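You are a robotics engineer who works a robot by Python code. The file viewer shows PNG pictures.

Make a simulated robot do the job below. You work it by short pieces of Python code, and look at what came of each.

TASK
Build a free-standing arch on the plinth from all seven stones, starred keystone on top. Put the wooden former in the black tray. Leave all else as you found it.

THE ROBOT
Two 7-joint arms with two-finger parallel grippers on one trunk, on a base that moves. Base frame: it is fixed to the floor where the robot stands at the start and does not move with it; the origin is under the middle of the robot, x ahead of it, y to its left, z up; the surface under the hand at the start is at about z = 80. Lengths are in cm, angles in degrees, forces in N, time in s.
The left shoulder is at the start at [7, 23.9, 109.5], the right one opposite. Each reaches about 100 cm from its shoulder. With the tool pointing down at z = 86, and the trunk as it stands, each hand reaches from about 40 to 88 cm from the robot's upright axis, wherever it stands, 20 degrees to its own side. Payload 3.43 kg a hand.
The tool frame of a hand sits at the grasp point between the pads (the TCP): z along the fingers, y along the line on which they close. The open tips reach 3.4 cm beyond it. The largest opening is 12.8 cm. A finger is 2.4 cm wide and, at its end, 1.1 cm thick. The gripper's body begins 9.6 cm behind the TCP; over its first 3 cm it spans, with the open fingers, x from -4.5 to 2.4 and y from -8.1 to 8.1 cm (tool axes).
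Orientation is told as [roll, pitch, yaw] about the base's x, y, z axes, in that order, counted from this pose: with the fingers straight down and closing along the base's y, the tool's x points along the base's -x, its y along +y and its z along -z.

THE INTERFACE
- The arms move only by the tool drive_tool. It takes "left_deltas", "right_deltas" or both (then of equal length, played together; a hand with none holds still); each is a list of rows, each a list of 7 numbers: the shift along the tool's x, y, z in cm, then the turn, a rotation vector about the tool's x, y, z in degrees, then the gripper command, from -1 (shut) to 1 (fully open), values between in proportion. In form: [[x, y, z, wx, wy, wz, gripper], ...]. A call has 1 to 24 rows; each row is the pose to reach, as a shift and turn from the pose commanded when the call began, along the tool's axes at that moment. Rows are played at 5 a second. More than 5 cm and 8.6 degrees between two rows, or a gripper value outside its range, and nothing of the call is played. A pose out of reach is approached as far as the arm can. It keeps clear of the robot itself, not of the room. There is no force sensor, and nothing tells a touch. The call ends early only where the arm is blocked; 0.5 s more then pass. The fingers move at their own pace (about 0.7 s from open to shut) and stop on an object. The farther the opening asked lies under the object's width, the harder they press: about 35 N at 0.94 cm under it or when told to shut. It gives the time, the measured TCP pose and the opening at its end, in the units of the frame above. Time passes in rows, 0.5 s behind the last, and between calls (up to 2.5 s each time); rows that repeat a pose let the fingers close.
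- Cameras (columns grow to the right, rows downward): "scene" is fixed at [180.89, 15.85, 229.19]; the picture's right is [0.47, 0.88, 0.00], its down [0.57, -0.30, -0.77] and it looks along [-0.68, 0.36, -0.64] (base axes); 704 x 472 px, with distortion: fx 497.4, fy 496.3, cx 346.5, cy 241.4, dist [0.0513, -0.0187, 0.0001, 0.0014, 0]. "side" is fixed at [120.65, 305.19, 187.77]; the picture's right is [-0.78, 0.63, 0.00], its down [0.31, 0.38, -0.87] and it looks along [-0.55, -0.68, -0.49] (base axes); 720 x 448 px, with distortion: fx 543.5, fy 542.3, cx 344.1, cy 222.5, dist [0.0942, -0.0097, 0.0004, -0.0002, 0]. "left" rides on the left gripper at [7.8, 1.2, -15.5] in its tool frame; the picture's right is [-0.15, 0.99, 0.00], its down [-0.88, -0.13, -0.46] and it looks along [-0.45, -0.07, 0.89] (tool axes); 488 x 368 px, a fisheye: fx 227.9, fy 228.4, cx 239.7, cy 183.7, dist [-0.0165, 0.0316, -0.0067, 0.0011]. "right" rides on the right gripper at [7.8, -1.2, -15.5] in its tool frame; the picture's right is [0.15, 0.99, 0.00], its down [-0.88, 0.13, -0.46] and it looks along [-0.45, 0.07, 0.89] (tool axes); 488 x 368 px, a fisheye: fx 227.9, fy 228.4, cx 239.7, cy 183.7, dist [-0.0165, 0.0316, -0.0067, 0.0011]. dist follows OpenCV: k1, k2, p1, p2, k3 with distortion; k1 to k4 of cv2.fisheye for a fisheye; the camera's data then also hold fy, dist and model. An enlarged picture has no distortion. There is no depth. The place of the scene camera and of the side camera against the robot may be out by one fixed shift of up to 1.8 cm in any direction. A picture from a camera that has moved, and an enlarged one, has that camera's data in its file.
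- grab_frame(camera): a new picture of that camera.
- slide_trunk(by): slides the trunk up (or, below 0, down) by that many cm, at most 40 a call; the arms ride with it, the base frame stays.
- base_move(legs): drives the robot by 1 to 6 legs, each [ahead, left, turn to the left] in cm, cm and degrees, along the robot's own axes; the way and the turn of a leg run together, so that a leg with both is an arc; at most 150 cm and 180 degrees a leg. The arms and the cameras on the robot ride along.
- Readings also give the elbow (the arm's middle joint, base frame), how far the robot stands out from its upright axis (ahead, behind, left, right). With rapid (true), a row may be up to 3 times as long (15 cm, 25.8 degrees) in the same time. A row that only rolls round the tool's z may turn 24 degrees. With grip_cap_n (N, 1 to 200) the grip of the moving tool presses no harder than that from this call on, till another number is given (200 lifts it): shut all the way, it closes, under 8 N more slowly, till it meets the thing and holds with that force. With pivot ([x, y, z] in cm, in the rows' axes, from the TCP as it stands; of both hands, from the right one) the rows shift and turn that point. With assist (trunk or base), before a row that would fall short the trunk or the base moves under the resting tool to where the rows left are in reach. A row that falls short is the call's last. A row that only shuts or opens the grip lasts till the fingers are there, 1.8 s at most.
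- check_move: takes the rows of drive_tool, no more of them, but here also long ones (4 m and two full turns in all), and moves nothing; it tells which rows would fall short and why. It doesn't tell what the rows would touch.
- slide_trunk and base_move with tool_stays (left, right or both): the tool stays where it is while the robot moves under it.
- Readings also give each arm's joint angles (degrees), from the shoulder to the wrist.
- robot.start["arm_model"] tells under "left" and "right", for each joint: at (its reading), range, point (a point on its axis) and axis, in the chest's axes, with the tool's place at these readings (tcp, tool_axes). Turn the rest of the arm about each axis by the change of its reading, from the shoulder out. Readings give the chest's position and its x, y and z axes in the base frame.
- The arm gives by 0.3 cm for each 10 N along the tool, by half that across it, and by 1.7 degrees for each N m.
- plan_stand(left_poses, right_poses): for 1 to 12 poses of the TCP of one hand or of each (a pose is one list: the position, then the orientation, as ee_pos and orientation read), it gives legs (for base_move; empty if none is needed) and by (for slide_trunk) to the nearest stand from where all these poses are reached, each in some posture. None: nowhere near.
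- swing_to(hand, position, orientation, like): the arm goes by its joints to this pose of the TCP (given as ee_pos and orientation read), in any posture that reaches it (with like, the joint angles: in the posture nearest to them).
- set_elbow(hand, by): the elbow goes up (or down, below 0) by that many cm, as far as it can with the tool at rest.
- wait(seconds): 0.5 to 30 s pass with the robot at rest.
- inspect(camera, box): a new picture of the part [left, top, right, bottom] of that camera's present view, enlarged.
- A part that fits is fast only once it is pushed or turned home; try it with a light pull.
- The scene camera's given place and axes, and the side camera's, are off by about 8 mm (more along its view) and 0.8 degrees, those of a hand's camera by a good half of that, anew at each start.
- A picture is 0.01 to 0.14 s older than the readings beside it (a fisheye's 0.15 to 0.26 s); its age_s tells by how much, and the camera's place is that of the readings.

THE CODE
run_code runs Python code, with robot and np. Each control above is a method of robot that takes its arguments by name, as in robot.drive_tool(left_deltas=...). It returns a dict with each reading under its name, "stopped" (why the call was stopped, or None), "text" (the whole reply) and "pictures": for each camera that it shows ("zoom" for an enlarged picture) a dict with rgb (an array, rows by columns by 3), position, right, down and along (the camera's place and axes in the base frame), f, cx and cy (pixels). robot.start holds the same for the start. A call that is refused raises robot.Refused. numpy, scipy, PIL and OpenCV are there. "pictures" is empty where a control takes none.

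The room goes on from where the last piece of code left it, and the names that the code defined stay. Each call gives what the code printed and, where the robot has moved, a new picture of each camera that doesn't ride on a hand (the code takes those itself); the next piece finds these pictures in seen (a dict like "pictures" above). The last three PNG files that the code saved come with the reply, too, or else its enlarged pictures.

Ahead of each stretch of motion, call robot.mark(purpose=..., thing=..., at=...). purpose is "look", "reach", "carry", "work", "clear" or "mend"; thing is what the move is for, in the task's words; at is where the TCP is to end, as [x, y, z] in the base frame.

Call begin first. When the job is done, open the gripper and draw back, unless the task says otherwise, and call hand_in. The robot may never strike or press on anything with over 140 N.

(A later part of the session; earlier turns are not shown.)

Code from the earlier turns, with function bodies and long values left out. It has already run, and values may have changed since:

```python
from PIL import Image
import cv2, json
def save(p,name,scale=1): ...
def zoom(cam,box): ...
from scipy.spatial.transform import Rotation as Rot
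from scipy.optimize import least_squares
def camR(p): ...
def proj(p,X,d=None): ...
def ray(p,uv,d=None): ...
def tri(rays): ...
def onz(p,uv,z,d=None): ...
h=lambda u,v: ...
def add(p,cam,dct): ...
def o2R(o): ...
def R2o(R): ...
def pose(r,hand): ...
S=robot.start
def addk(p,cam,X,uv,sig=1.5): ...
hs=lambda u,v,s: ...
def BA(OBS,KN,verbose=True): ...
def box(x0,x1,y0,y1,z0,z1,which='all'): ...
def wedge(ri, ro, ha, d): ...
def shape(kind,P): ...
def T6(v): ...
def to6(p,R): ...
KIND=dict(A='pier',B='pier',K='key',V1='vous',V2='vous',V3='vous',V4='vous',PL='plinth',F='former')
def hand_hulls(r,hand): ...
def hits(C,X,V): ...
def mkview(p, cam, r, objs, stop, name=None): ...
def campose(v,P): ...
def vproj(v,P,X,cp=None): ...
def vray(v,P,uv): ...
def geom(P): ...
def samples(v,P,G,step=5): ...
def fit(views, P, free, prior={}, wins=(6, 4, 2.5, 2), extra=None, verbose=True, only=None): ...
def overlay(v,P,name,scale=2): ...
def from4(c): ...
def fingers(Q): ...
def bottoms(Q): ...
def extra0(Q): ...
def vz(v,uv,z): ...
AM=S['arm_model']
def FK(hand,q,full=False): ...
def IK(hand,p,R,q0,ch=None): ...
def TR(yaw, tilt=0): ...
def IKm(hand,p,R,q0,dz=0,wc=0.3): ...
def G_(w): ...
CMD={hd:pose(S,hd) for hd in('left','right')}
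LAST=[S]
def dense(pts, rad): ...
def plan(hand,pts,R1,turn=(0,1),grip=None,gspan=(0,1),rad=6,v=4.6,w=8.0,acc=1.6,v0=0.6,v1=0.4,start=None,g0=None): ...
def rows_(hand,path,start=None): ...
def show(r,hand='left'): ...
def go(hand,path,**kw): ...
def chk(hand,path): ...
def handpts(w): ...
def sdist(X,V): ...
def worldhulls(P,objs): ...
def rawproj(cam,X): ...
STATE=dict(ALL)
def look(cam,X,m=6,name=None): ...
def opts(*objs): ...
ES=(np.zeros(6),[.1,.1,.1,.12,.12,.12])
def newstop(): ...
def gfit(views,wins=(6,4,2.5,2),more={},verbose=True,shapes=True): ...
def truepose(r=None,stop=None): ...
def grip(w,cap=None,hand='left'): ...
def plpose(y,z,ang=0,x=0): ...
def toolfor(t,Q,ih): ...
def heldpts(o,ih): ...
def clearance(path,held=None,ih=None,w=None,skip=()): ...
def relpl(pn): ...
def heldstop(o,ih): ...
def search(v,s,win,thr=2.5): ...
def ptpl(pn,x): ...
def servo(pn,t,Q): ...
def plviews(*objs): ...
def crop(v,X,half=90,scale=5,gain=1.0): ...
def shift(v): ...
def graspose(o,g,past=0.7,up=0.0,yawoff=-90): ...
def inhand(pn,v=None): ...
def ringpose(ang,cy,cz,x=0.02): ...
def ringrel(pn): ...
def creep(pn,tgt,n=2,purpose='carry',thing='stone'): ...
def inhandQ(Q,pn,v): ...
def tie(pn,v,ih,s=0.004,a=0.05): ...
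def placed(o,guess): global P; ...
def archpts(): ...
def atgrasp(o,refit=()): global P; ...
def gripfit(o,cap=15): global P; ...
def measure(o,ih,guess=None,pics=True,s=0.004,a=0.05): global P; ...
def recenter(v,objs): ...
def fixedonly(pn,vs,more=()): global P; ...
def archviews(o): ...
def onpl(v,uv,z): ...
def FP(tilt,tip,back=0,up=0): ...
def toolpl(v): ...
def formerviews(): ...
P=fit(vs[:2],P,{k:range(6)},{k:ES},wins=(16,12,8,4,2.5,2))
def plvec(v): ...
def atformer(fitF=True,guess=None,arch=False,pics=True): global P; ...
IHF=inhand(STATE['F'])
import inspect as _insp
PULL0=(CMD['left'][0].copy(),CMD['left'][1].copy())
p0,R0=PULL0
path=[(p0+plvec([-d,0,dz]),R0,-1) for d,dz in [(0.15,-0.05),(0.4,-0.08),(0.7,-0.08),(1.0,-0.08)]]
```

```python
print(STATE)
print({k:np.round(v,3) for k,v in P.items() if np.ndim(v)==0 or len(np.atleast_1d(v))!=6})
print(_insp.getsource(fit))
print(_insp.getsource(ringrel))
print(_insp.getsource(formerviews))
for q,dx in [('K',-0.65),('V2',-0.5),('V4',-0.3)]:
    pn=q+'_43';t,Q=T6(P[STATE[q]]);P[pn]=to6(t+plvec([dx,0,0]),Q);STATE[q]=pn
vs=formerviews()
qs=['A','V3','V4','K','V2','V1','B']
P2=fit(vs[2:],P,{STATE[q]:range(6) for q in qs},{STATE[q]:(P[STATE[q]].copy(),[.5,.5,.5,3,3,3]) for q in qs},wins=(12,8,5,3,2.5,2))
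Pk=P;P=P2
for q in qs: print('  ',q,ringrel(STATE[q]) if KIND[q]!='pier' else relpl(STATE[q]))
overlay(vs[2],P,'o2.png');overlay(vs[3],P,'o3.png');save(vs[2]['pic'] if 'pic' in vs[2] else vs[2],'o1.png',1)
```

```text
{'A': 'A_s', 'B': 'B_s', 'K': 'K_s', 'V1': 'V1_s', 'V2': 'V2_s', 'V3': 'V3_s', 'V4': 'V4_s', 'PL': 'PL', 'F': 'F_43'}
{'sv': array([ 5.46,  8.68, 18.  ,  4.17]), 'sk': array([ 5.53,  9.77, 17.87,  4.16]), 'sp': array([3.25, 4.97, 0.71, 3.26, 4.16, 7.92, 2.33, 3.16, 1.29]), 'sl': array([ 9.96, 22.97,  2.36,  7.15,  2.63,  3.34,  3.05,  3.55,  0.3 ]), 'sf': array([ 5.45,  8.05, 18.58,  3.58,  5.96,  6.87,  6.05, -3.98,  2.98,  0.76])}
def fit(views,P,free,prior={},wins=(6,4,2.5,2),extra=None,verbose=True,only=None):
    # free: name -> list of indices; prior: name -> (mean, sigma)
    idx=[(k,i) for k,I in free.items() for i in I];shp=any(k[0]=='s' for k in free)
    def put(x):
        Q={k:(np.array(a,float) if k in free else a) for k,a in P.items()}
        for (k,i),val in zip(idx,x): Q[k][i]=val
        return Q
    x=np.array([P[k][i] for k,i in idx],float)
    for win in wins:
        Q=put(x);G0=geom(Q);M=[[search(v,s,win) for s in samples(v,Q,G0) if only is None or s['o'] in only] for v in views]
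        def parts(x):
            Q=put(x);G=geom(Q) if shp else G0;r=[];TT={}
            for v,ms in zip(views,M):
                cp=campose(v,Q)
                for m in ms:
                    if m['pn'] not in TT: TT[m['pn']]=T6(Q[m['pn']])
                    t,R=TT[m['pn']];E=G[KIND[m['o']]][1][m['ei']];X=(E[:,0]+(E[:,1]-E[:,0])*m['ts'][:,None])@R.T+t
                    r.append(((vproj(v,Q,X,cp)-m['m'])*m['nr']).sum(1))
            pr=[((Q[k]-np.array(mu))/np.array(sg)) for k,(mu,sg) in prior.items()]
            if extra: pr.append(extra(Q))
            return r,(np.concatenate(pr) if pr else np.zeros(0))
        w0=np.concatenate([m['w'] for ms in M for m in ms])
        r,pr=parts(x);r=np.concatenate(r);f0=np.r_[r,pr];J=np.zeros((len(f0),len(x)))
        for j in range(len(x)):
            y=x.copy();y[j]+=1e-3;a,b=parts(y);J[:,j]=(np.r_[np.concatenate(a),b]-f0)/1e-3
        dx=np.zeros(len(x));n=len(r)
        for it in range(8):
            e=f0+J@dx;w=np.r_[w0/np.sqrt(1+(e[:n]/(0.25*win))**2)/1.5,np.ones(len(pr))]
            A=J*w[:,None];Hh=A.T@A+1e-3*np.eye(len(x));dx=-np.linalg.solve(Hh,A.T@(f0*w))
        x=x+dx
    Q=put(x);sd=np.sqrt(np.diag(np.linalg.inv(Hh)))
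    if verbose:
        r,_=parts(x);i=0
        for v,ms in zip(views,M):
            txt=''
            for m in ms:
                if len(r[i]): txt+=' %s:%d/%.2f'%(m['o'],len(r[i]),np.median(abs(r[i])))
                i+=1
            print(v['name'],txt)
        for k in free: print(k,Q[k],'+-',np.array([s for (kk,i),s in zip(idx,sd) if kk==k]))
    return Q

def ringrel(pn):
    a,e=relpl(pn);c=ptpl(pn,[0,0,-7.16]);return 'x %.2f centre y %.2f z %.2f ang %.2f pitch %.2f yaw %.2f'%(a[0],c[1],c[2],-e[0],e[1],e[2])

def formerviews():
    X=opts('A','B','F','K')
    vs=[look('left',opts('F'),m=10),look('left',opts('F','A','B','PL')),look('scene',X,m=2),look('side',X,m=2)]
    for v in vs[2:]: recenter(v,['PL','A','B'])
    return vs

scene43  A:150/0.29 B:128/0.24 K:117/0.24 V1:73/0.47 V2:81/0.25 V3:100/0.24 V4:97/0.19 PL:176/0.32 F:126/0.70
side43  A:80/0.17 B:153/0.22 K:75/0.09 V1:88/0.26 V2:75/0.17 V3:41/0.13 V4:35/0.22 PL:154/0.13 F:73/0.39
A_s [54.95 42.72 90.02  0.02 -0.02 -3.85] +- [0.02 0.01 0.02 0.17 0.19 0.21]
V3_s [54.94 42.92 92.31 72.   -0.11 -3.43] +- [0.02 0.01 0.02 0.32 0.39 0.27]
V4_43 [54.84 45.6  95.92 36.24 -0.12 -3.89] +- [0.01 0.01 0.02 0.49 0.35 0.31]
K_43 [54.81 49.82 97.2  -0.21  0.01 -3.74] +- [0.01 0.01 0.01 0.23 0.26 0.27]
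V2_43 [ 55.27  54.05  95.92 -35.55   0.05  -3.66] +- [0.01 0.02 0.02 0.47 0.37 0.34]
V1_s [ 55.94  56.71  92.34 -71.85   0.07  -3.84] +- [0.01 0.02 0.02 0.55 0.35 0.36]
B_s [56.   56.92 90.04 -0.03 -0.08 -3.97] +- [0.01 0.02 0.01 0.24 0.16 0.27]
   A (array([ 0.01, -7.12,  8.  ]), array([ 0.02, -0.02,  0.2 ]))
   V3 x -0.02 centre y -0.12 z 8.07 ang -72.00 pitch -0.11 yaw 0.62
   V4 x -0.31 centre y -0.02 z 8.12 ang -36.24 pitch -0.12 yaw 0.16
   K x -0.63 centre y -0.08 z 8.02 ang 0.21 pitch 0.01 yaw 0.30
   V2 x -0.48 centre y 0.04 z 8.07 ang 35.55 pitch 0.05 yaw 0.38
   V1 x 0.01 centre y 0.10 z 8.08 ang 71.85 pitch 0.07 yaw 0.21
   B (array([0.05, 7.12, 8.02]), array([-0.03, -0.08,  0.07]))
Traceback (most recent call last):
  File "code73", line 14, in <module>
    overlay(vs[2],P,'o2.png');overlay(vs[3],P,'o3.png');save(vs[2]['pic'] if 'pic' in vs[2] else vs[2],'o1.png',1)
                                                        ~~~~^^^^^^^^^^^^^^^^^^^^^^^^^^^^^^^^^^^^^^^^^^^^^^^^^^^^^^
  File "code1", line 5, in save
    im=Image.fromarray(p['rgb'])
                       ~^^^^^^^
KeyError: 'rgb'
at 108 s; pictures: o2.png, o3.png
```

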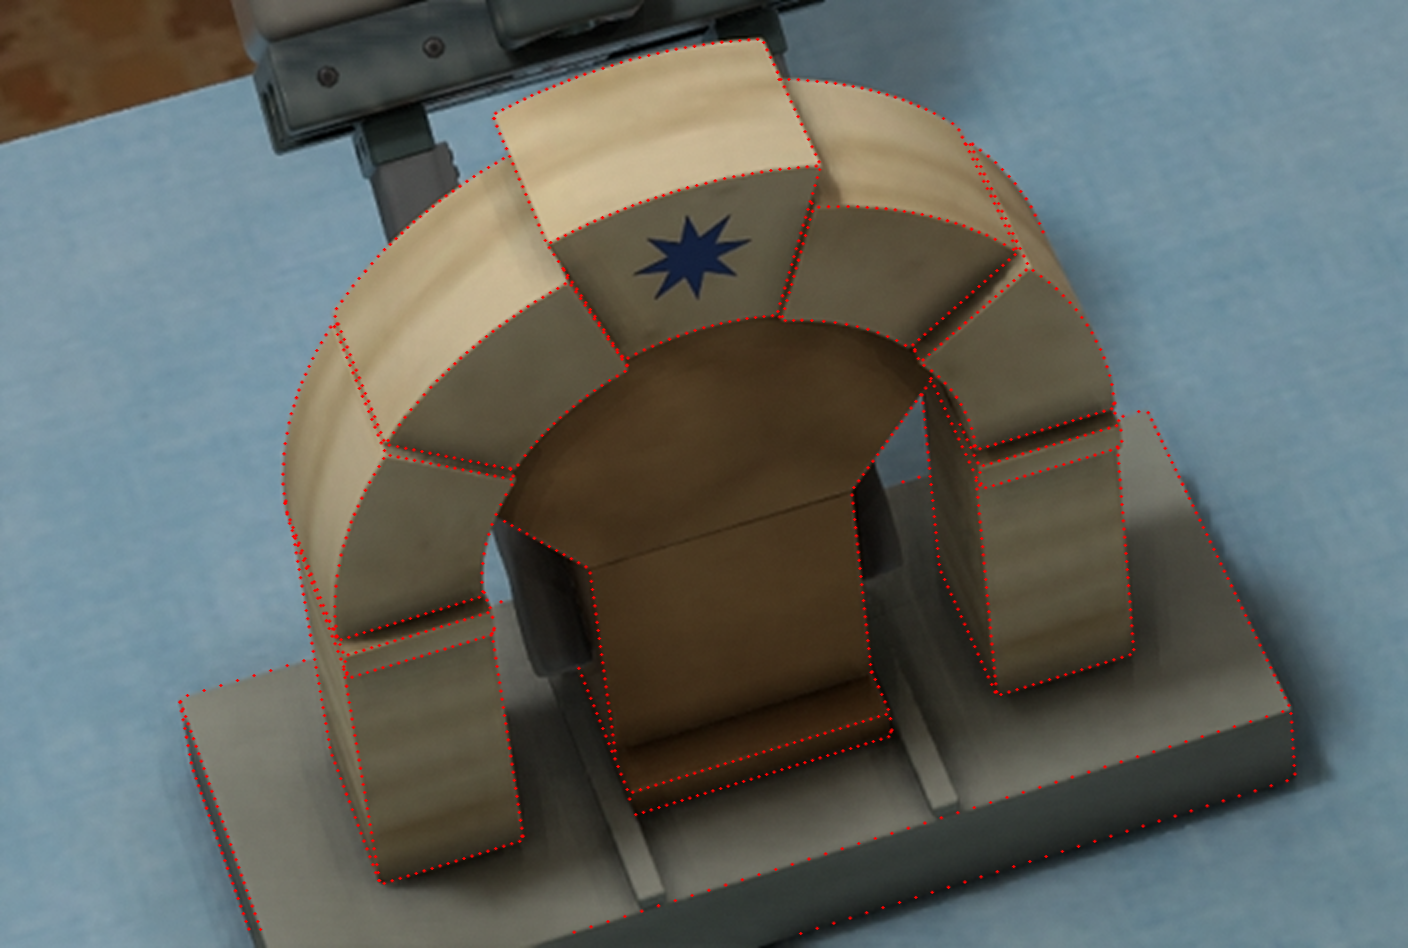

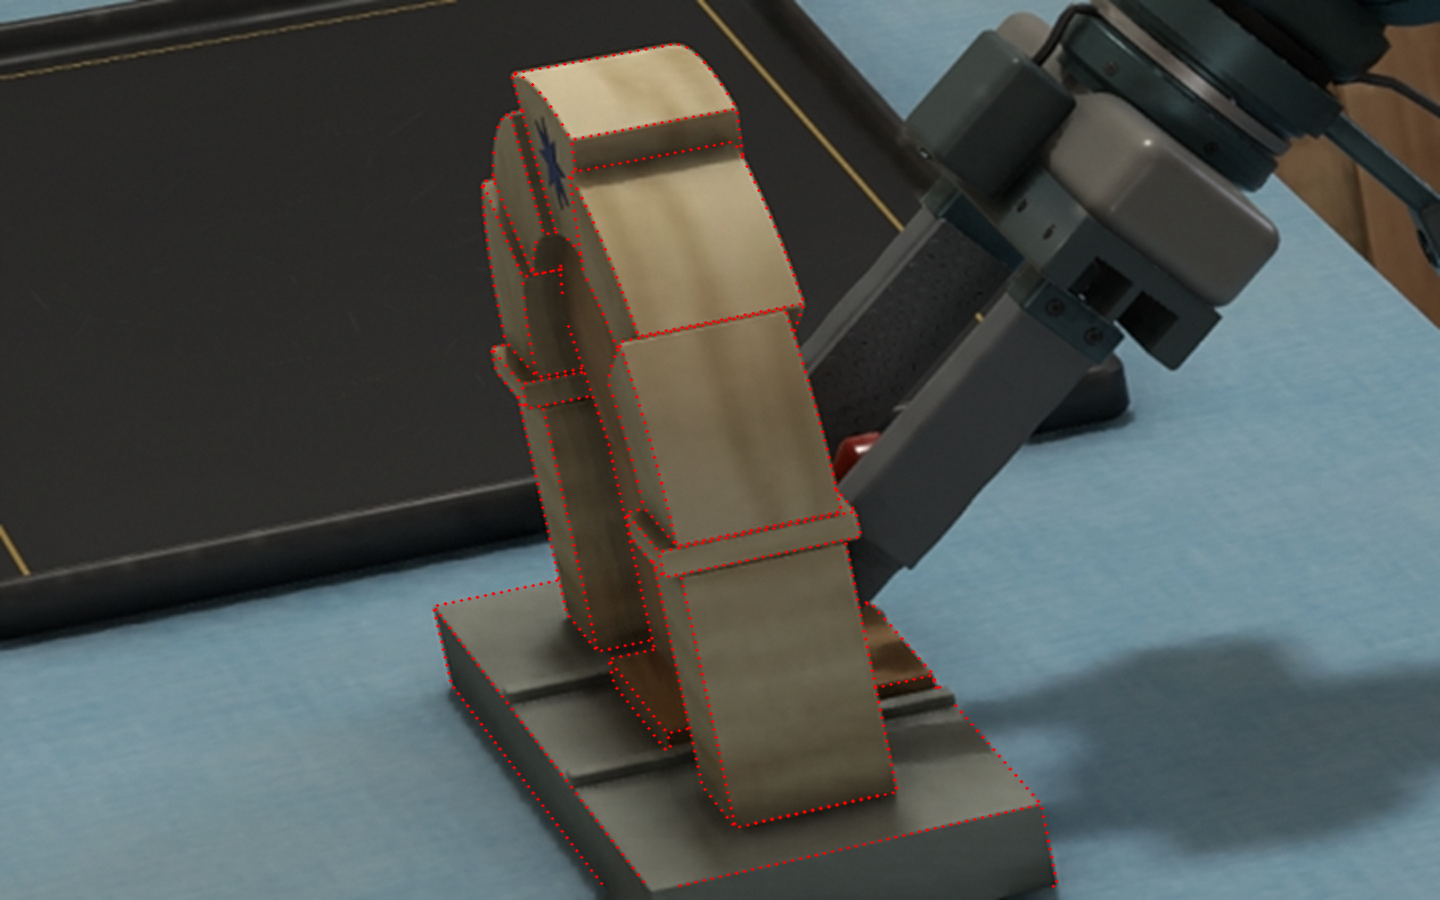

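```python
print(CMD['right'])
am=robot.start['arm_model']['right']
print(am)
yw=P['PL'][5]
for name,R in [('down90',TR(yw+90,90)),('down80',TR(yw+90,80)),('down70',TR(yw+90,70)),('up90',TR(yw-90,-90)),('up80',TR(yw-90,-80)),('up70',TR(yw-90,-70))]:
    p=plpose(0.3,15.1,0,0)[0]
    mid=(CMD['right'][0]+p)/2
    path=[(p,R,0.0)]
    print(name,np.round(R[:,2],2),robot.check_move(right_deltas=rows_('right',path))['text'])
```

```text
(array([ 44., -44., 114.]), array([[-0.94,  0.34, -0.  ],
       [ 0.34,  0.94, -0.  ],
       [ 0.  ,  0.  , -1.  ]]))
{'at': [101.56, -5.93, -65.93, 60.11, 88.83, -115.3, 68.21], 'range': [[-66.0, 170.0], [-23.0, 147.0], [-147.0, 147.0], [2.0, 144.0], [-164.0, 164.0], [-115.0, 115.0], [-172.0, 172.0]], 'point': [[6.63, -16.61, 0.02], [6.63, -24.23, 0.0], [19.15, -22.91, 2.6], [47.78, -16.86, 9.94], [54.41, -9.02, 14.55], [62.03, 10.15, 24.45], [62.06, 10.17, 18.95]], 'axis': [[0.0, -1.0, -0.0026], [0.2038, 0.0025, -0.979], [0.9738, 0.1028, 0.2029], [-0.1448, -0.408, 0.9014], [0.3331, 0.8378, 0.4327], [0.9286, -0.3712, 0.0038], [0.0057, 0.004, -1.0]], 'slides': [False, False, False, False, False, False, False], 'tcp': [62.17, 10.25, 0.85], 'tool_axes': [[-1.0, 0.0, -0.0057], [0.0, 1.0, 0.004], [0.0057, 0.004, -1.0]]}
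down90 [ 0.07  1.   -0.  ] every row is in reach
down80 [ 0.07  0.98 -0.17] every row is in reach
down70 [ 0.07  0.94 -0.34] every row is in reach
up90 [ 0.07  1.   -0.  ] right hand would fall short: row 1 (row 1: the arm would meet the robot's body; short by 2.2 cm and 3.0 degrees; another posture of the arm reaches the last pose; with assist the robot looks for a place from which the rows are in reach)
up80 [ 0.07  0.98 -0.17] every row is in reach
up70 [ 0.07  0.94 -0.34] every row is in reach
at 108 s; pictures: scene, side
```

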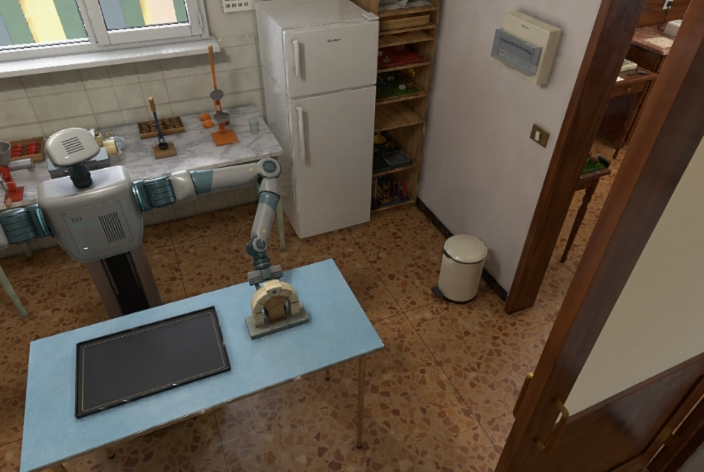

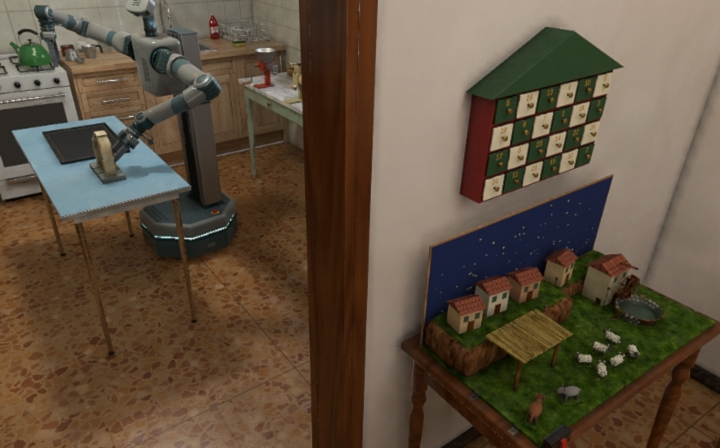

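```python
ch=np.array(LAST[0]['chest position']);q0=np.array(LAST[0]['right_joint angles'])
def RP(tilt,s=0.3,d=7.1,x=0.0,up=False):
    # right hand along the arch: s along the finger line from the tangent point, d the finger axis' distance from the ring centre
    R=TR(yw-90,-tilt) if up else TR(yw+90,tilt)
    tau=np.radians(90-tilt);n=np.array([np.sin(tau),np.cos(tau)]);a=np.array([np.cos(tau),-np.sin(tau)])
    yz=np.array([0,8.05])+d*n+s*a
    return plpose(yz[0],yz[1],0,x)[0],R
for up,tilt in [(False,85),(True,82)]:
    p1,R1=RP(tilt,-10.5,x=-0.2,up=up);p2,_=RP(tilt,0.3,x=-0.2,up=up)
    pm=RP(tilt,-22,d=8,x=-0.2,up=up)[0]
    path=plan('right',[np.array([52,-5,108.]),pm,p1],R1,turn=(0,0.85),grip=G_(7.5),rad=15)
    path2=plan('right',[p2],R1,start=(p1,R1),g0=G_(7.5),v=2.0)
    chk('right',path+path2)
    q=q0.copy()
    for i,(p,R,g) in enumerate(path+path2):
        q,e=IK('right',p,R,q,ch)
        if i%4==0 or i==len(path+path2)-1:
            pts=FK('right',q,True)[2];print(i,np.round(p,1),np.round(q),round(e,2),'elbow',np.round(pts[3]+ch),'wrist',np.round(pts[5]+ch))
    clearance(path[-4:]+path2)
pr=robot.grab_frame(camera='right')['pictures']['right'];save(pr,'o1.png',2)
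```

```text
31 rows: every row is in reach
0 [ 44.3 -42.7 113.8] [ 112.   74.  -85.  119.  108. -108.   68.] 0.0 elbow [ 21. -64. 125.] wrist [ 44. -43. 137.]
4 [ 47.4 -27.2 111.4] [106.  65. -83. 131. 101. -85.  73.] 0.0 elbow [ 27. -62. 126.] wrist [ 42. -32. 134.]
8 [ 50.4 -12.2 109. ] [ 95.  55. -82. 138.  78. -62.  71.] 0.0 elbow [ 34. -57. 123.] wrist [ 41. -24. 127.]
12 [ 52.2   2.  106.3] [ 80.  42. -82. 134.  49. -42.  62.] 0.0 elbow [ 41. -50. 114.] wrist [ 43. -17. 117.]
16 [ 53.2  18.3 102.4] [ 71.  23. -88. 113.  34. -15.  45.] 0.0 elbow [ 45. -38. 107.] wrist [ 49.  -5. 107.]
20 [54.2 34.9 99. ] [ 70.   1. -93.  86.  30.  -0.  40.] 0.0 elbow [ 47. -22. 105.] wrist [ 53.  11. 101.]
24 [54.6 41.2 98. ] [ 70.  -8. -95.  74.  30.   3.  41.] 0.0 elbow [ 46. -15. 105.] wrist [ 53.  18. 100.]
28 [55.2 48.5 97.3] [  72.  -20. -100.   56.   32.   10.   45.] 0.0 elbow [ 44.  -7. 107.] wrist [53. 25. 99.]
30 [55.3 50.8 97.1] [ 66. -23. -91.  50. -13.  11.  80.] 0.43 elbow [ 42.  -4. 105.] wrist [53. 27. 99.]
11 rows V3:5.1/z90.2 V3:2.6/z89.7 V3:1.5/z89.4 V3:1.5/z89.3 V3:1.5/z89.2 K:1.3/z89.0 K:1.2/z88.9 K:1.2/z88.7 K:1.2/z88.5 K:1.2/z88.4 K:1.2/z88.3
30 rows: every row is in reach
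0 [ 44.3 -42.7 113.8] [ 111.   74.  -86.  118.  109. -109.   69.] 0.0 elbow [ 21. -64. 126.] wrist [ 44. -43. 137.]
4 [ 47.4 -27.5 111.5] [106.  60. -87. 116. 119. -93.  91.] 0.0 elbow [ 30. -60. 127.] wrist [ 50. -33. 134.]
8 [ 50.6 -10.5 108.8] [ 96.  48. -87. 112. 125. -68. 109.] 0.0 elbow [ 38. -54. 123.] wrist [ 55. -25. 127.]
12 [ 52.6   6.4 105.7] [ 84.  35. -88. 110. 122. -35. 126.] 0.0 elbow [ 44. -46. 116.] wrist [ 55. -14. 116.]
16 [ 53.5  23.6 102.2] [  83.   15. -102.  102.  119.    2.  140.] 0.0 elbow [ 49. -32. 114.] wrist [ 53.   0. 106.]
20 [54.4 38.  99.1] [ 75.  -4. -99.  81. 118.   2. 139.] 0.0 elbow [ 48. -18. 109.] wrist [ 53.  15. 102.]
24 [54.8 43.4 98.1] [ 69. -11. -92.  70. 116.  -5. 134.] 0.0 elbow [ 46. -13. 105.] wrist [ 53.  20. 101.]
28 [55.3 50.4 97.2] [ 66. -23. -87.  51. 136. -12. 108.] 0.03 elbow [ 42.  -4. 104.] wrist [ 54.  27. 100.]
29 [55.3 51.1 97.1] [ 67. -23. -90.  51. 145. -10. 102.] 0.73 elbow [ 42.  -4. 105.] wrist [ 53.  27. 100.]
11 rows V3:4.9/z96.5 V3:2.5/z96.0 V3:1.6/z95.6 V3:1.5/z95.4 V3:1.5/z95.3 K:1.3/z95.0 K:1.2/z94.8 K:1.2/z94.5 K:1.2/z94.3 K:1.2/z94.1 V3:0.8/z93.9
at 108 s; pictures: scene, side, o1.png
```

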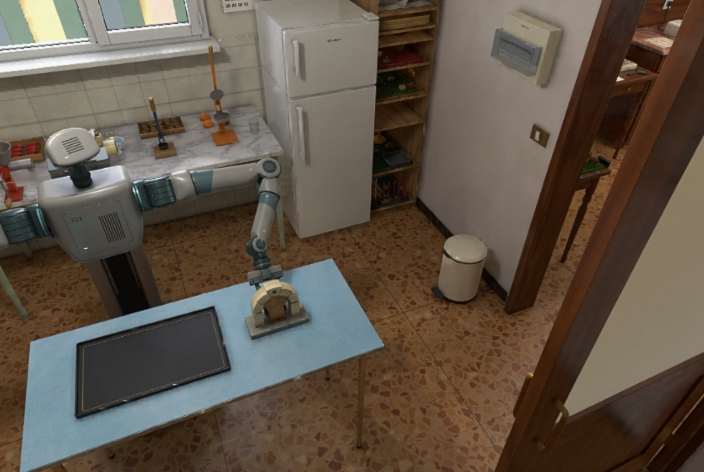

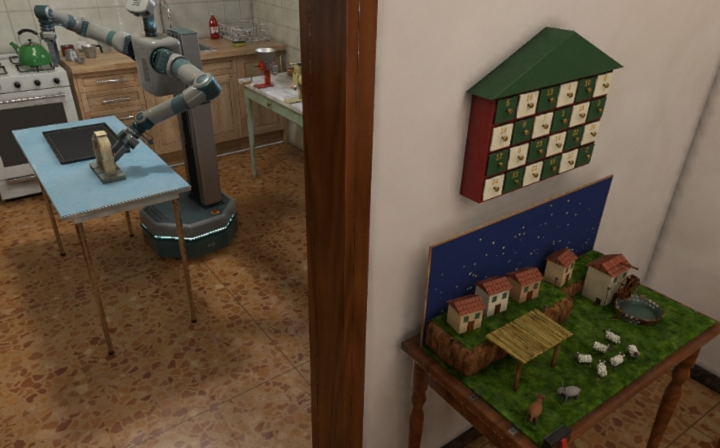

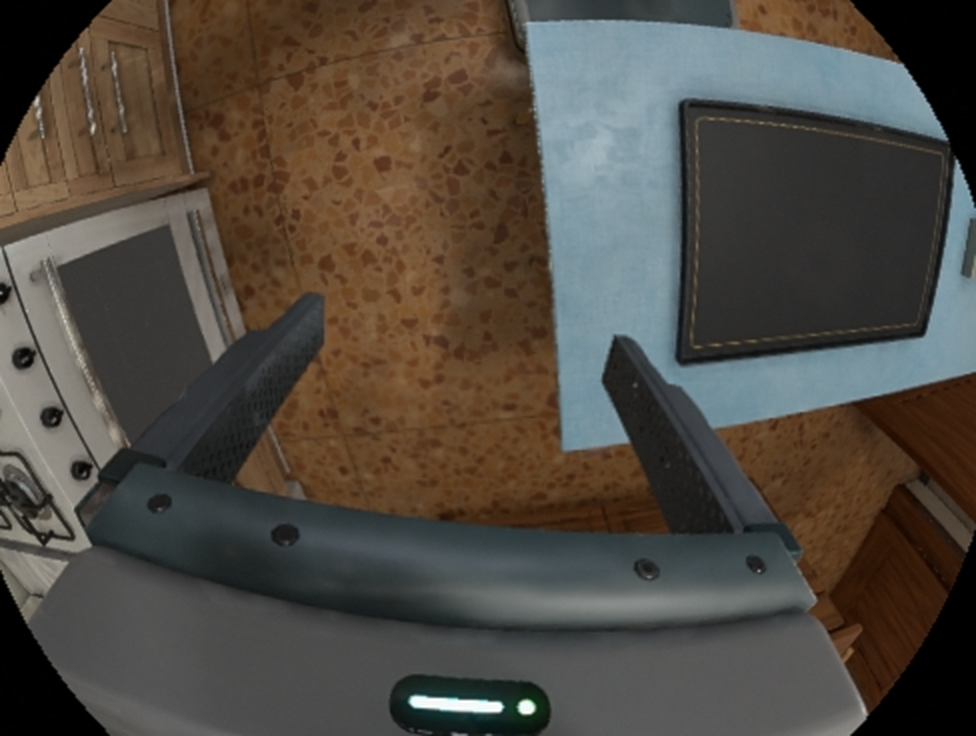

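```python
def IKsw(hand,p,R,q0,j,val,ch):
    rg=np.array(AM[hand]['range'])
    def f(q):
        a,B=FK(hand,q);return np.r_[a+ch-p,30*Rot.from_matrix(B@R.T).as_rotvec(),0.2*(q[j]-val)]
    s=least_squares(f,q0);return s.x,np.linalg.norm(s.fun[:6])
for tilt,s in [(85,0.3),(85,-0.5),(75,-0.9)]:
    p,R=RP(tilt,s)
    q=np.array([70,-22,-100,52,30,10,45.])
    print('tilt',tilt,s,np.round(p,1))
    for v3 in [-130,-115,-100,-85,-70,-55]:
        qq,e=IKsw('right',p,R,q,2,v3,ch);pts=FK('right',qq,True)[2]
        print('  ',np.round(qq,1),round(e,2),np.round(pts[3]+ch))
for s in [0.3,1.3,2.3,3.3,5]:
    p,R=RP(85,s);pm=RP(85,-22,d=8)[0]
    path=plan('right',[np.array([52,-5,108.]),pm,p],R,turn=(0,0.75),grip=G_(7.5),rad=15)
    print(s,end=' ');chk('right',path)
```

```text
tilt 85 0.3 [55.5 50.7 97.1]
   [  85.   -30.3 -130.    48.    85.8   27.6   24.4] 0.0 [ 42.  -0. 115.]
   [  78.3  -26.5 -115.    48.    62.9   19.2   30.3] 0.0 [ 43.  -2. 111.]
   [  71.   -24.5 -100.    48.    23.2   13.1   53.6] 0.0 [ 42.  -4. 107.]
   [ 63.4 -24.1 -85.   48.  -31.6  13.7  91.9] 0.0 [ 41.  -4. 103.]
   [ 55.9 -25.7 -70.   48.  -67.5  20.5 111.3] 0.0 [ 39.  -3. 100.]
   [ 49.  -28.9 -55.   48.  -88.8  29.1 115.6] 0.0 [36. -1. 98.]
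tilt 85 -0.5 [55.5 49.9 97.2]
   [  86.   -29.1 -130.    50.7   88.5   28.    21.5] 0.0 [ 43.  -1. 115.]
   [  79.   -25.1 -115.    50.7   66.5   18.9   26.6] 0.0 [ 44.  -3. 111.]
   [  71.3  -22.9 -100.    50.7   25.8   12.    50.9] 0.0 [ 43.  -5. 107.]
   [ 63.3 -22.6 -85.   50.7 -34.5  12.8  95. ] 0.0 [ 41.  -5. 103.]
   [ 55.5 -24.1 -70.   50.7 -70.8  20.3 114.9] 0.0 [39. -4. 99.]
   [ 48.2 -27.6 -55.   50.7 -91.2  29.5 118.3] 0.0 [36. -2. 97.]
tilt 75 -0.9 [55.5 50.8 97.2]
   [  90.6  -31.  -130.    50.1   76.4   18.5   37.9] 0.0 [ 42.   0. 118.]
   [  83.5  -27.  -115.    50.1   39.5   10.4   57.8] 0.0 [ 43.  -2. 114.]
   [  75.7  -24.8 -100.    50.1  -32.3    9.8  112.8] 0.0 [ 43.  -3. 110.]
   [ 67.6 -24.5 -85.   50.1 106.8 -17.4 -43.2] 0.0 [ 42.  -3. 106.]
   [ 59.6 -26.1 -70.   50.1  86.6 -26.6 -40.3] 0.0 [ 40.  -3. 102.]
   [ 52.2 -29.5 -55.   50.1  71.9 -35.8 -43.7] 0.0 [37. -1. 99.]
0.3 26 rows: every row is in reach
1.3 26 rows: right hand would fall short: row 13 (row 13: joint 2 at its end (1 is at the shoulder); short by 0.8 cm and 0.0 degrees; the last pose is in reach with the trunk moved by -10.0 cm; with assist the robot looks for a place from which the rows are in reach)
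2.3 27 rows: right hand would fall short: row 14 (row 14: joint 2 at its end (1 is at the shoulder); short by 1.8 cm and 0.0 degrees; no clear posture reaches the last pose from here; it does with the base 7.1 cm ahead and 7.1 to the left; with assist the robot looks for a place from which the rows are in reach)
3.3 27 rows: right hand would fall short: row 14 (row 14: joint 2 at its end (1 is at the shoulder); short by 2.7 cm and 0.0 degrees; no clear posture reaches the last pose from here; it does with the base 7.1 cm ahead and 7.1 to the left; with assist the robot looks for a place from which the rows are in reach)
5 27 rows: right hand would fall short: row 13, 14 (row 13: joint 2 at its end (1 is at the shoulder); short by 2.0 cm and 0.0 degrees; no clear posture reaches the last pose from here; it does with the base 7.1 cm ahead and 7.1 to the left; with assist the robot looks for a place from which the rows are in reach)
at 108 s; pictures: scene, side
```

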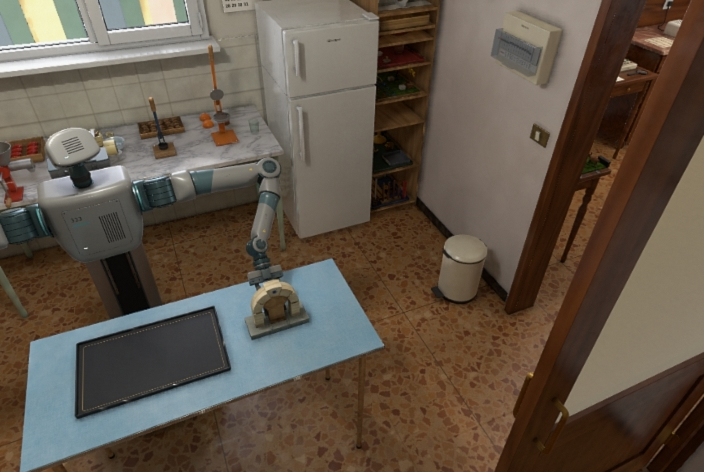

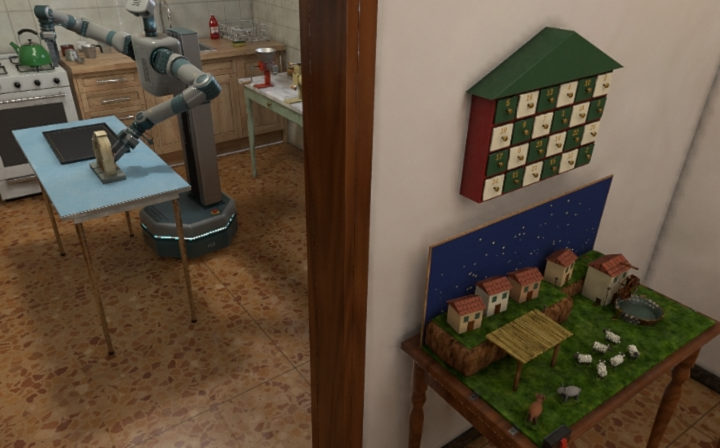

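```python
def RP2(tilt,ytip,x=0.0,d=7.1):
    tau=np.radians(90-tilt);s=(ytip-d*np.sin(tau))/np.cos(tau)-3.4
    return RP(tilt,s,d,x),s
for tilt in [92,90,87,84,80,76]:
    (p,R),s=RP2(tilt,3.4)
    q=np.array([66,-22,-92,52,0,10,70.])
    best=max((IKsw('right',p,R,q,2,v3,ch)[0] for v3 in [-105,-98,-92,-86,-80]),key=lambda a:a[1])
    print(tilt,round(s,2),np.round(best,1))
(p,R),s=RP2(87,3.4,x=-0.2)
pm=RP(87,-22,d=8)[0]
path=plan('right',[np.array([52,-5,108.]),pm,p],R,turn=(0,0.75),grip=G_(7.5),rad=15)
r=robot.check_move(right_deltas=rows_('right',path[1::2]+path[-1:]));print(r)
print([k for k in P if not (k[0] in 'ABKVF' or k.startswith('e_'))], ES)
```

```text
92 0.25 [ 64.1 -23.1 -92.   47.4  17.8  17.4  48.1]
90 0.0 [ 64.9 -22.8 -92.   48.7  12.9  15.2  53.5]
87 -0.37 [ 66.2 -22.4 -92.   50.2   2.4  12.4  65. ]
84 -0.73 [ 67.5 -22.2 -92.   51.5 -13.2  10.6  81.6]
80 -1.2 [ 69.3 -22.2 -92.   52.6 -38.8  10.2 108.7]
76 -1.67 [ 71.2 -22.6 -92.   53.1 -59.7  12.1 131.1]
{'stopped': None, 'text': 'every row is in reach', 'every row is in reach': '', 'pictures': {}}
['c_scene', 'c_side', 'c_left', 'c_right', 'sv', 'sk', 'sp', 'sl', 'sf', 'PL'] (array([0., 0., 0., 0., 0., 0.]), [0.1, 0.1, 0.1, 0.12, 0.12, 0.12])
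at 108 s; pictures: scene, side
```

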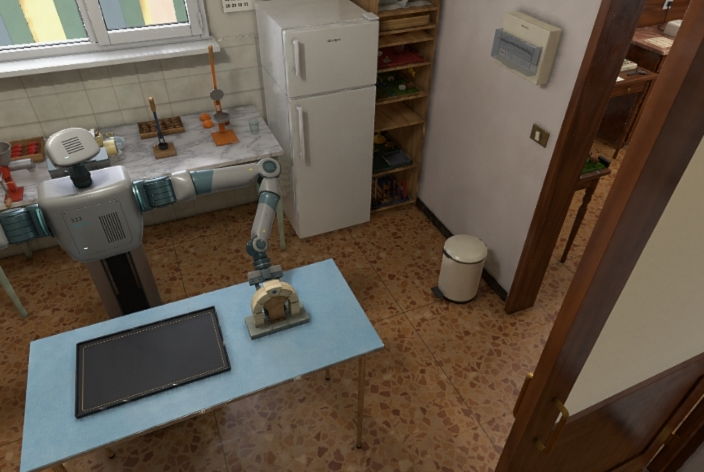

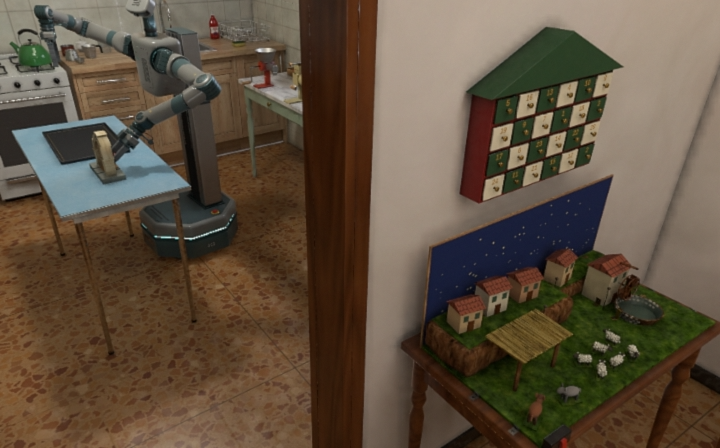

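```python
R0=S['pictures']['right']
TL=84
p1,R1=RP(TL,-10.5,d=7.2,x=-0.2);pm=RP(TL,-24,d=8,x=-0.2)[0]
path=plan('right',[np.array([52,-5,108.]),pm,p1],R1,turn=(0,0.85),grip=G_(7.5),gspan=(0.2,0.8),rad=15)
chk('right',path);clearance(path[-5:])
pe=RP2(TL,3.4)[0][0]
robot.mark(purpose='mend',thing='top stones of the arch (steady them)',at=[float(x) for x in pe])
r=go('right',path)
print(r['text'])
X=np.r_[opts('A','B','F','K'),[CMD['right'][0]+CMD['right'][1]@np.array(a) for a in [(0,6,-10),(0,-6,-10),(3,0,-10),(-4,0,-10)]]]
k=newstop()
vs=[look('scene',X,m=2),look('side',X,m=2)]
for v in vs: recenter(v,['PL','A','B'])
overlay(vs[0],P,'o2.png');overlay(vs[1],P,'o3.png')
pr=robot.grab_frame(camera='right')['pictures']['right'];save(pr,'o1.png',2)
```

```text
24 rows: every row is in reach
5 rows V4:8.2/z91.3 V3:5.1/z90.7 V3:2.6/z90.2 V3:1.5/z89.9 V3:1.5/z89.8
t 113.0 stopped None right [54.59 40.04 98.31] [-1.0, -84.0, 87.0] open 7.53 q [71.0, -5.5, -94.7, 78.3, 33.7, 0.7, 38.0] chest [0.34, 0.36, 119.7]
   meas-cmd [ 0.02 -0.14 -0.02] [-0.01 -0.1   0.05]
time: 113.0
left_ee_pos: [52.54, 49.9, 86.97]
left_orientation: [-0.3, -50.1, -4.1]
left_opening: 5.97
left_joint angles: [115.5, 92.2, -146.6, 124.7, 17.1, -31.6, 71.3]
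left_elbow: [8.41, 66.67, 117.24]
right_ee_pos: [54.59, 40.04, 98.31]
right_orientation: [-1.0, -84.0, 87.0]
right_opening: 7.53
right_joint angles: [71.0, -5.5, -94.7, 78.3, 33.7, 0.7, 38.0]
right_elbow: [46.89, -16.87, 105.51]
right joints allow a turn about the tool's z of: [260.0, -320.0]
trunk travel left (down, up): [-67.8, 26.2]
robot x, y, heading: [-0.14, 0.06, -0.2]
stands out: [60.4, 29.9, 74.5, 30.2]
chest position: [0.34, 0.36, 119.7]
chest axes: [[1.0, 0.0, -0.0032], [0.0, 1.0, -0.0025], [0.0032, 0.0025, 1.0]]
at 113 s; pictures: scene, side, o2.png, o3.png, o1.png
```

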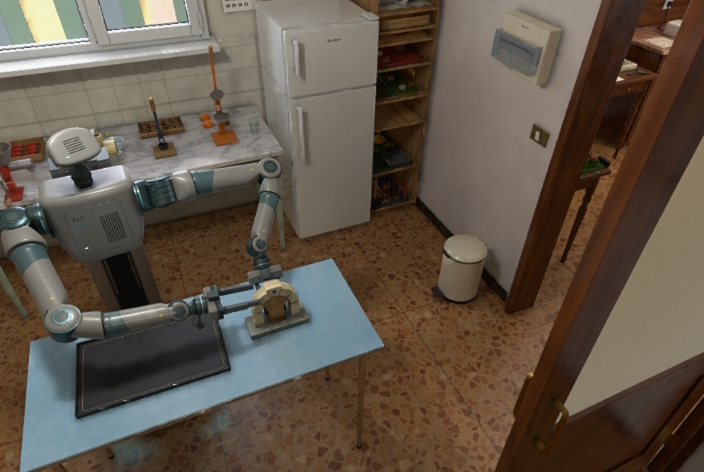

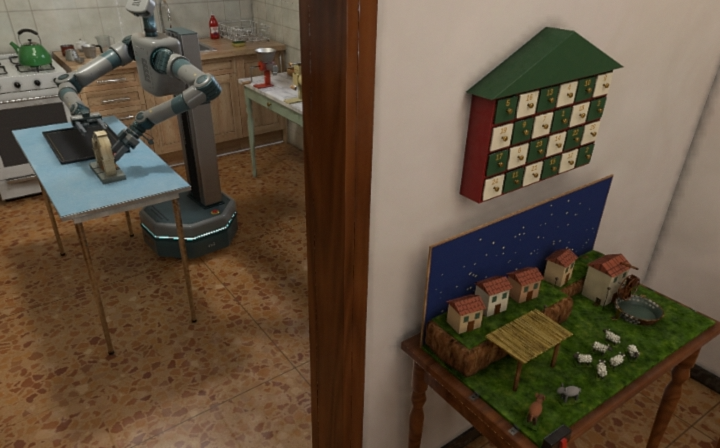

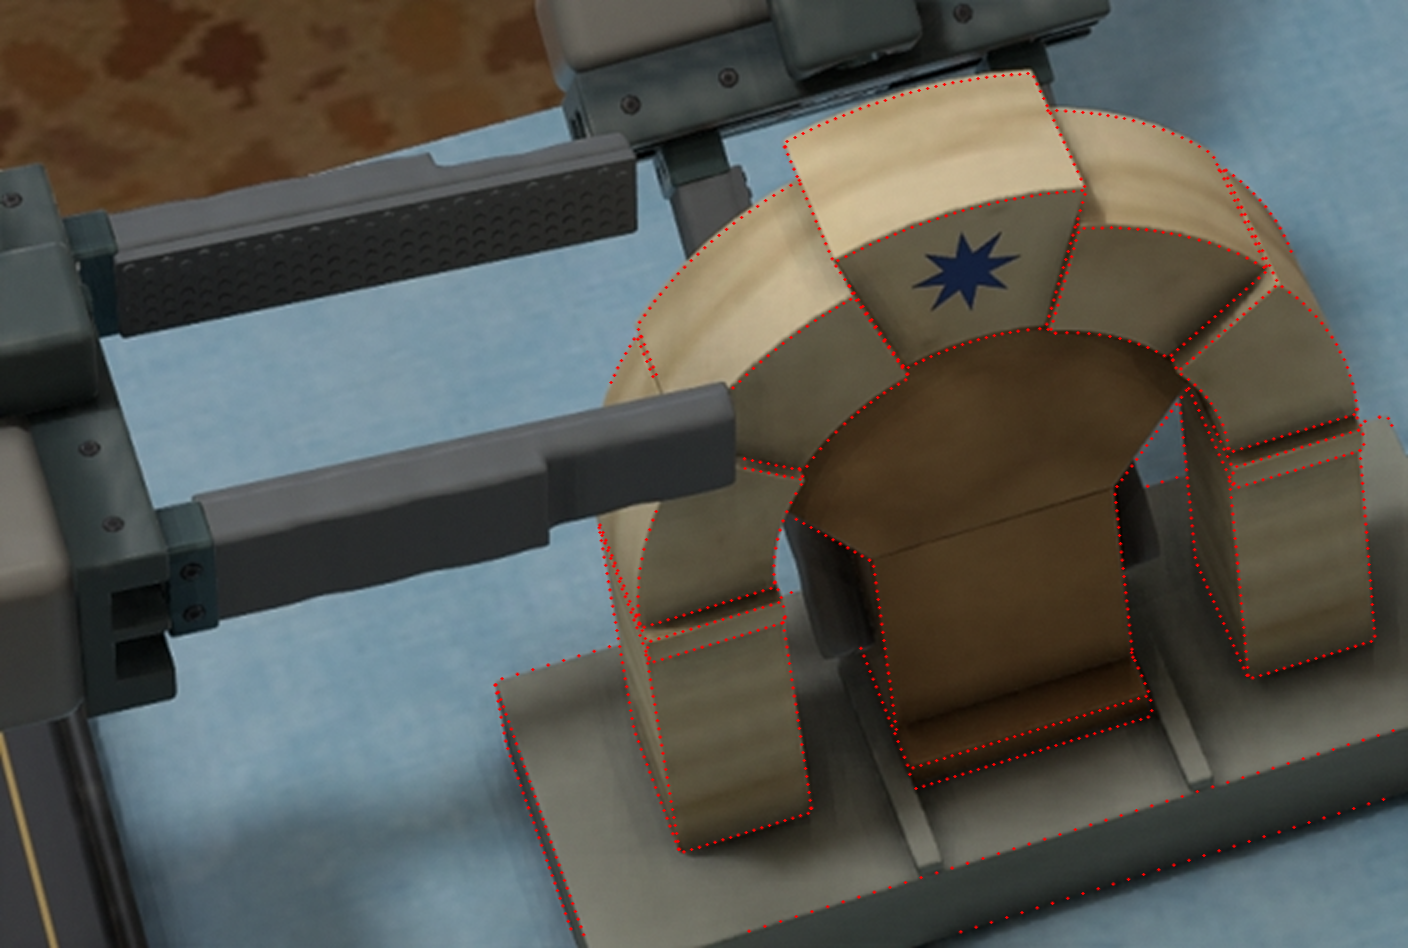

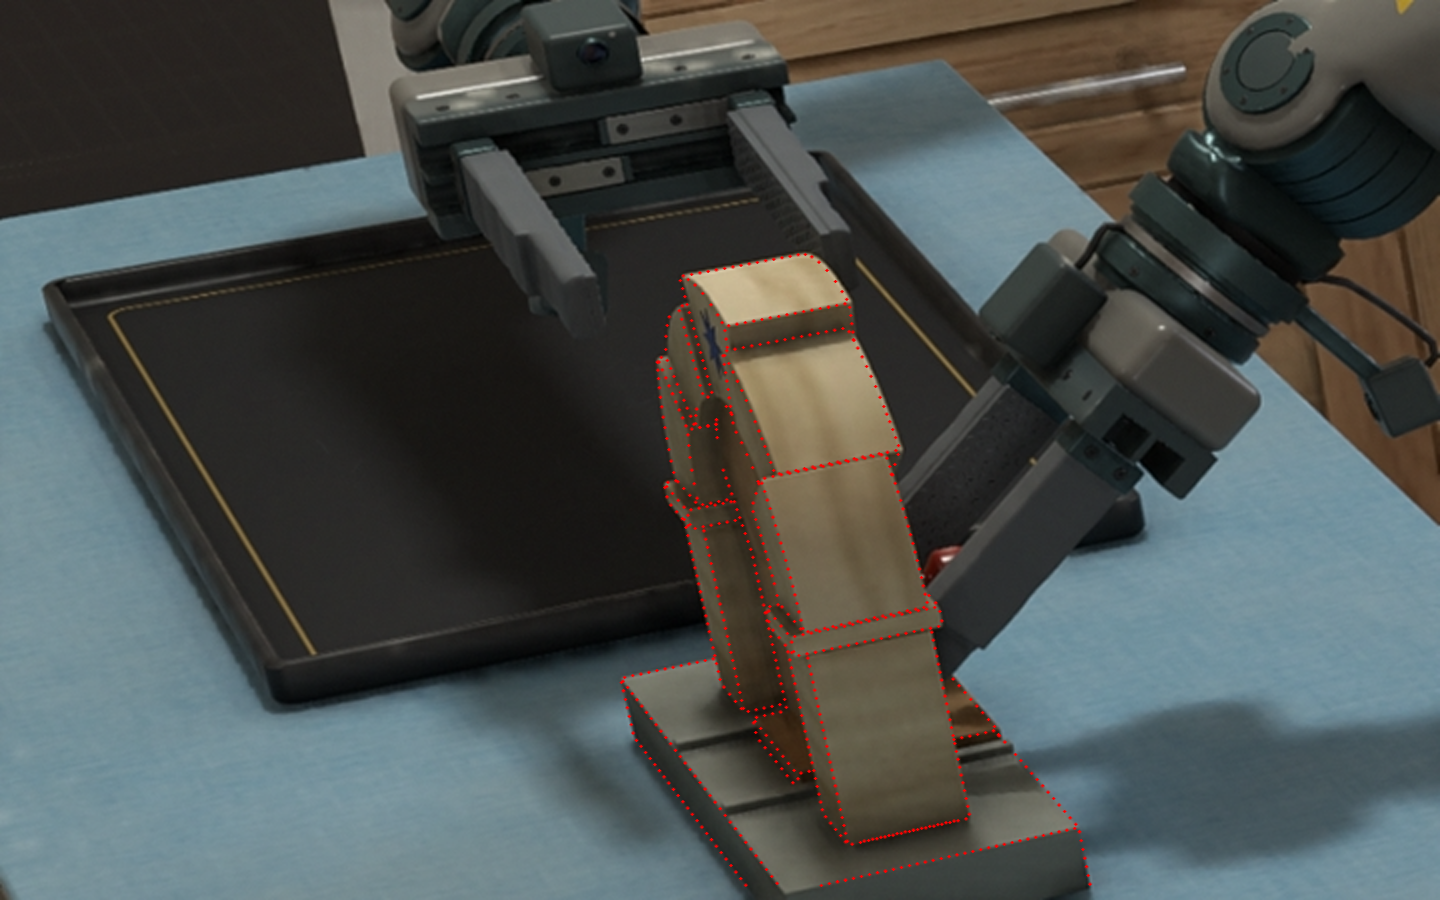

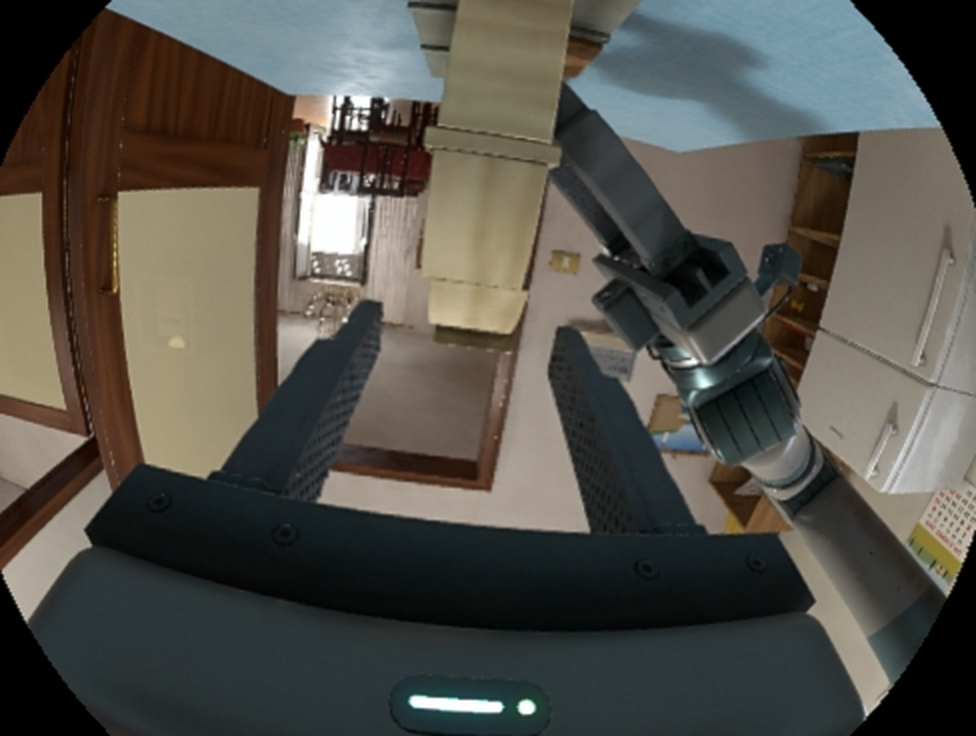

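```python
def padpts(w,hw=1.2,z0=-8.0,z1=3.4):
    out=[]
    for s in(-1,1):
        for z in np.arange(z0,z1+.01,0.3): out+=[[hw,s*w/2,z],[-hw,s*w/2,z]]
        for x in np.arange(-hw,hw+.01,0.2): out.append([x,s*w/2,z1])
    return np.array(out)
def ovpad(v,name,p,R,w,scale=2):
    im=cv2.resize(v['p']['rgb'],None,fx=scale,fy=scale,interpolation=cv2.INTER_CUBIC).copy()
    for s in samples(v,P,geom(P),step=6):
        for u in s['uv']: cv2.circle(im,(int(round(((u[0]+.5)*scale-.5)*8)),int(round(((u[1]+.5)*scale-.5)*8))),7,(255,0,0),-1,cv2.LINE_AA,3)
    for u in vproj(v,P,p+padpts(w)@R.T,campose(v,P)): cv2.circle(im,(int(round(((u[0]+.5)*scale-.5)*8)),int(round(((u[1]+.5)*scale-.5)*8))),8,(0,255,0),-1,cv2.LINE_AA,3)
    Image.fromarray(im).save(name)
pm_,Rm_=pose(LAST[0],'right');w=LAST[0]['right_opening']
print(P['c_right'],P['c_left'])
Xp=pm_+padpts(w,z0=-6)@Rm_.T
X=np.r_[opts('A','K'),Xp]
vs=[look('scene',np.r_[opts('A','K','B'),Xp],m=2),look('side',np.r_[opts('A','K','B'),Xp],m=2),look('right',np.r_[opts('A','K','V3','V4'),pm_+padpts(w,z0=-3)@Rm_.T],m=10)]
for v in vs[:2]: recenter(v,['PL','A','B'])
for i,v in enumerate(vs): ovpad(v,'o%d.png'%(i+1),pm_,Rm_,w)
```

```text
[ 0.41 -0.41  0.69  0.25  0.15  0.12] [ 0.35 -0.07 -0.04 -0.4  -0.48 -0.16]
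at 113 s; pictures: o1.png, o2.png, o3.png
```

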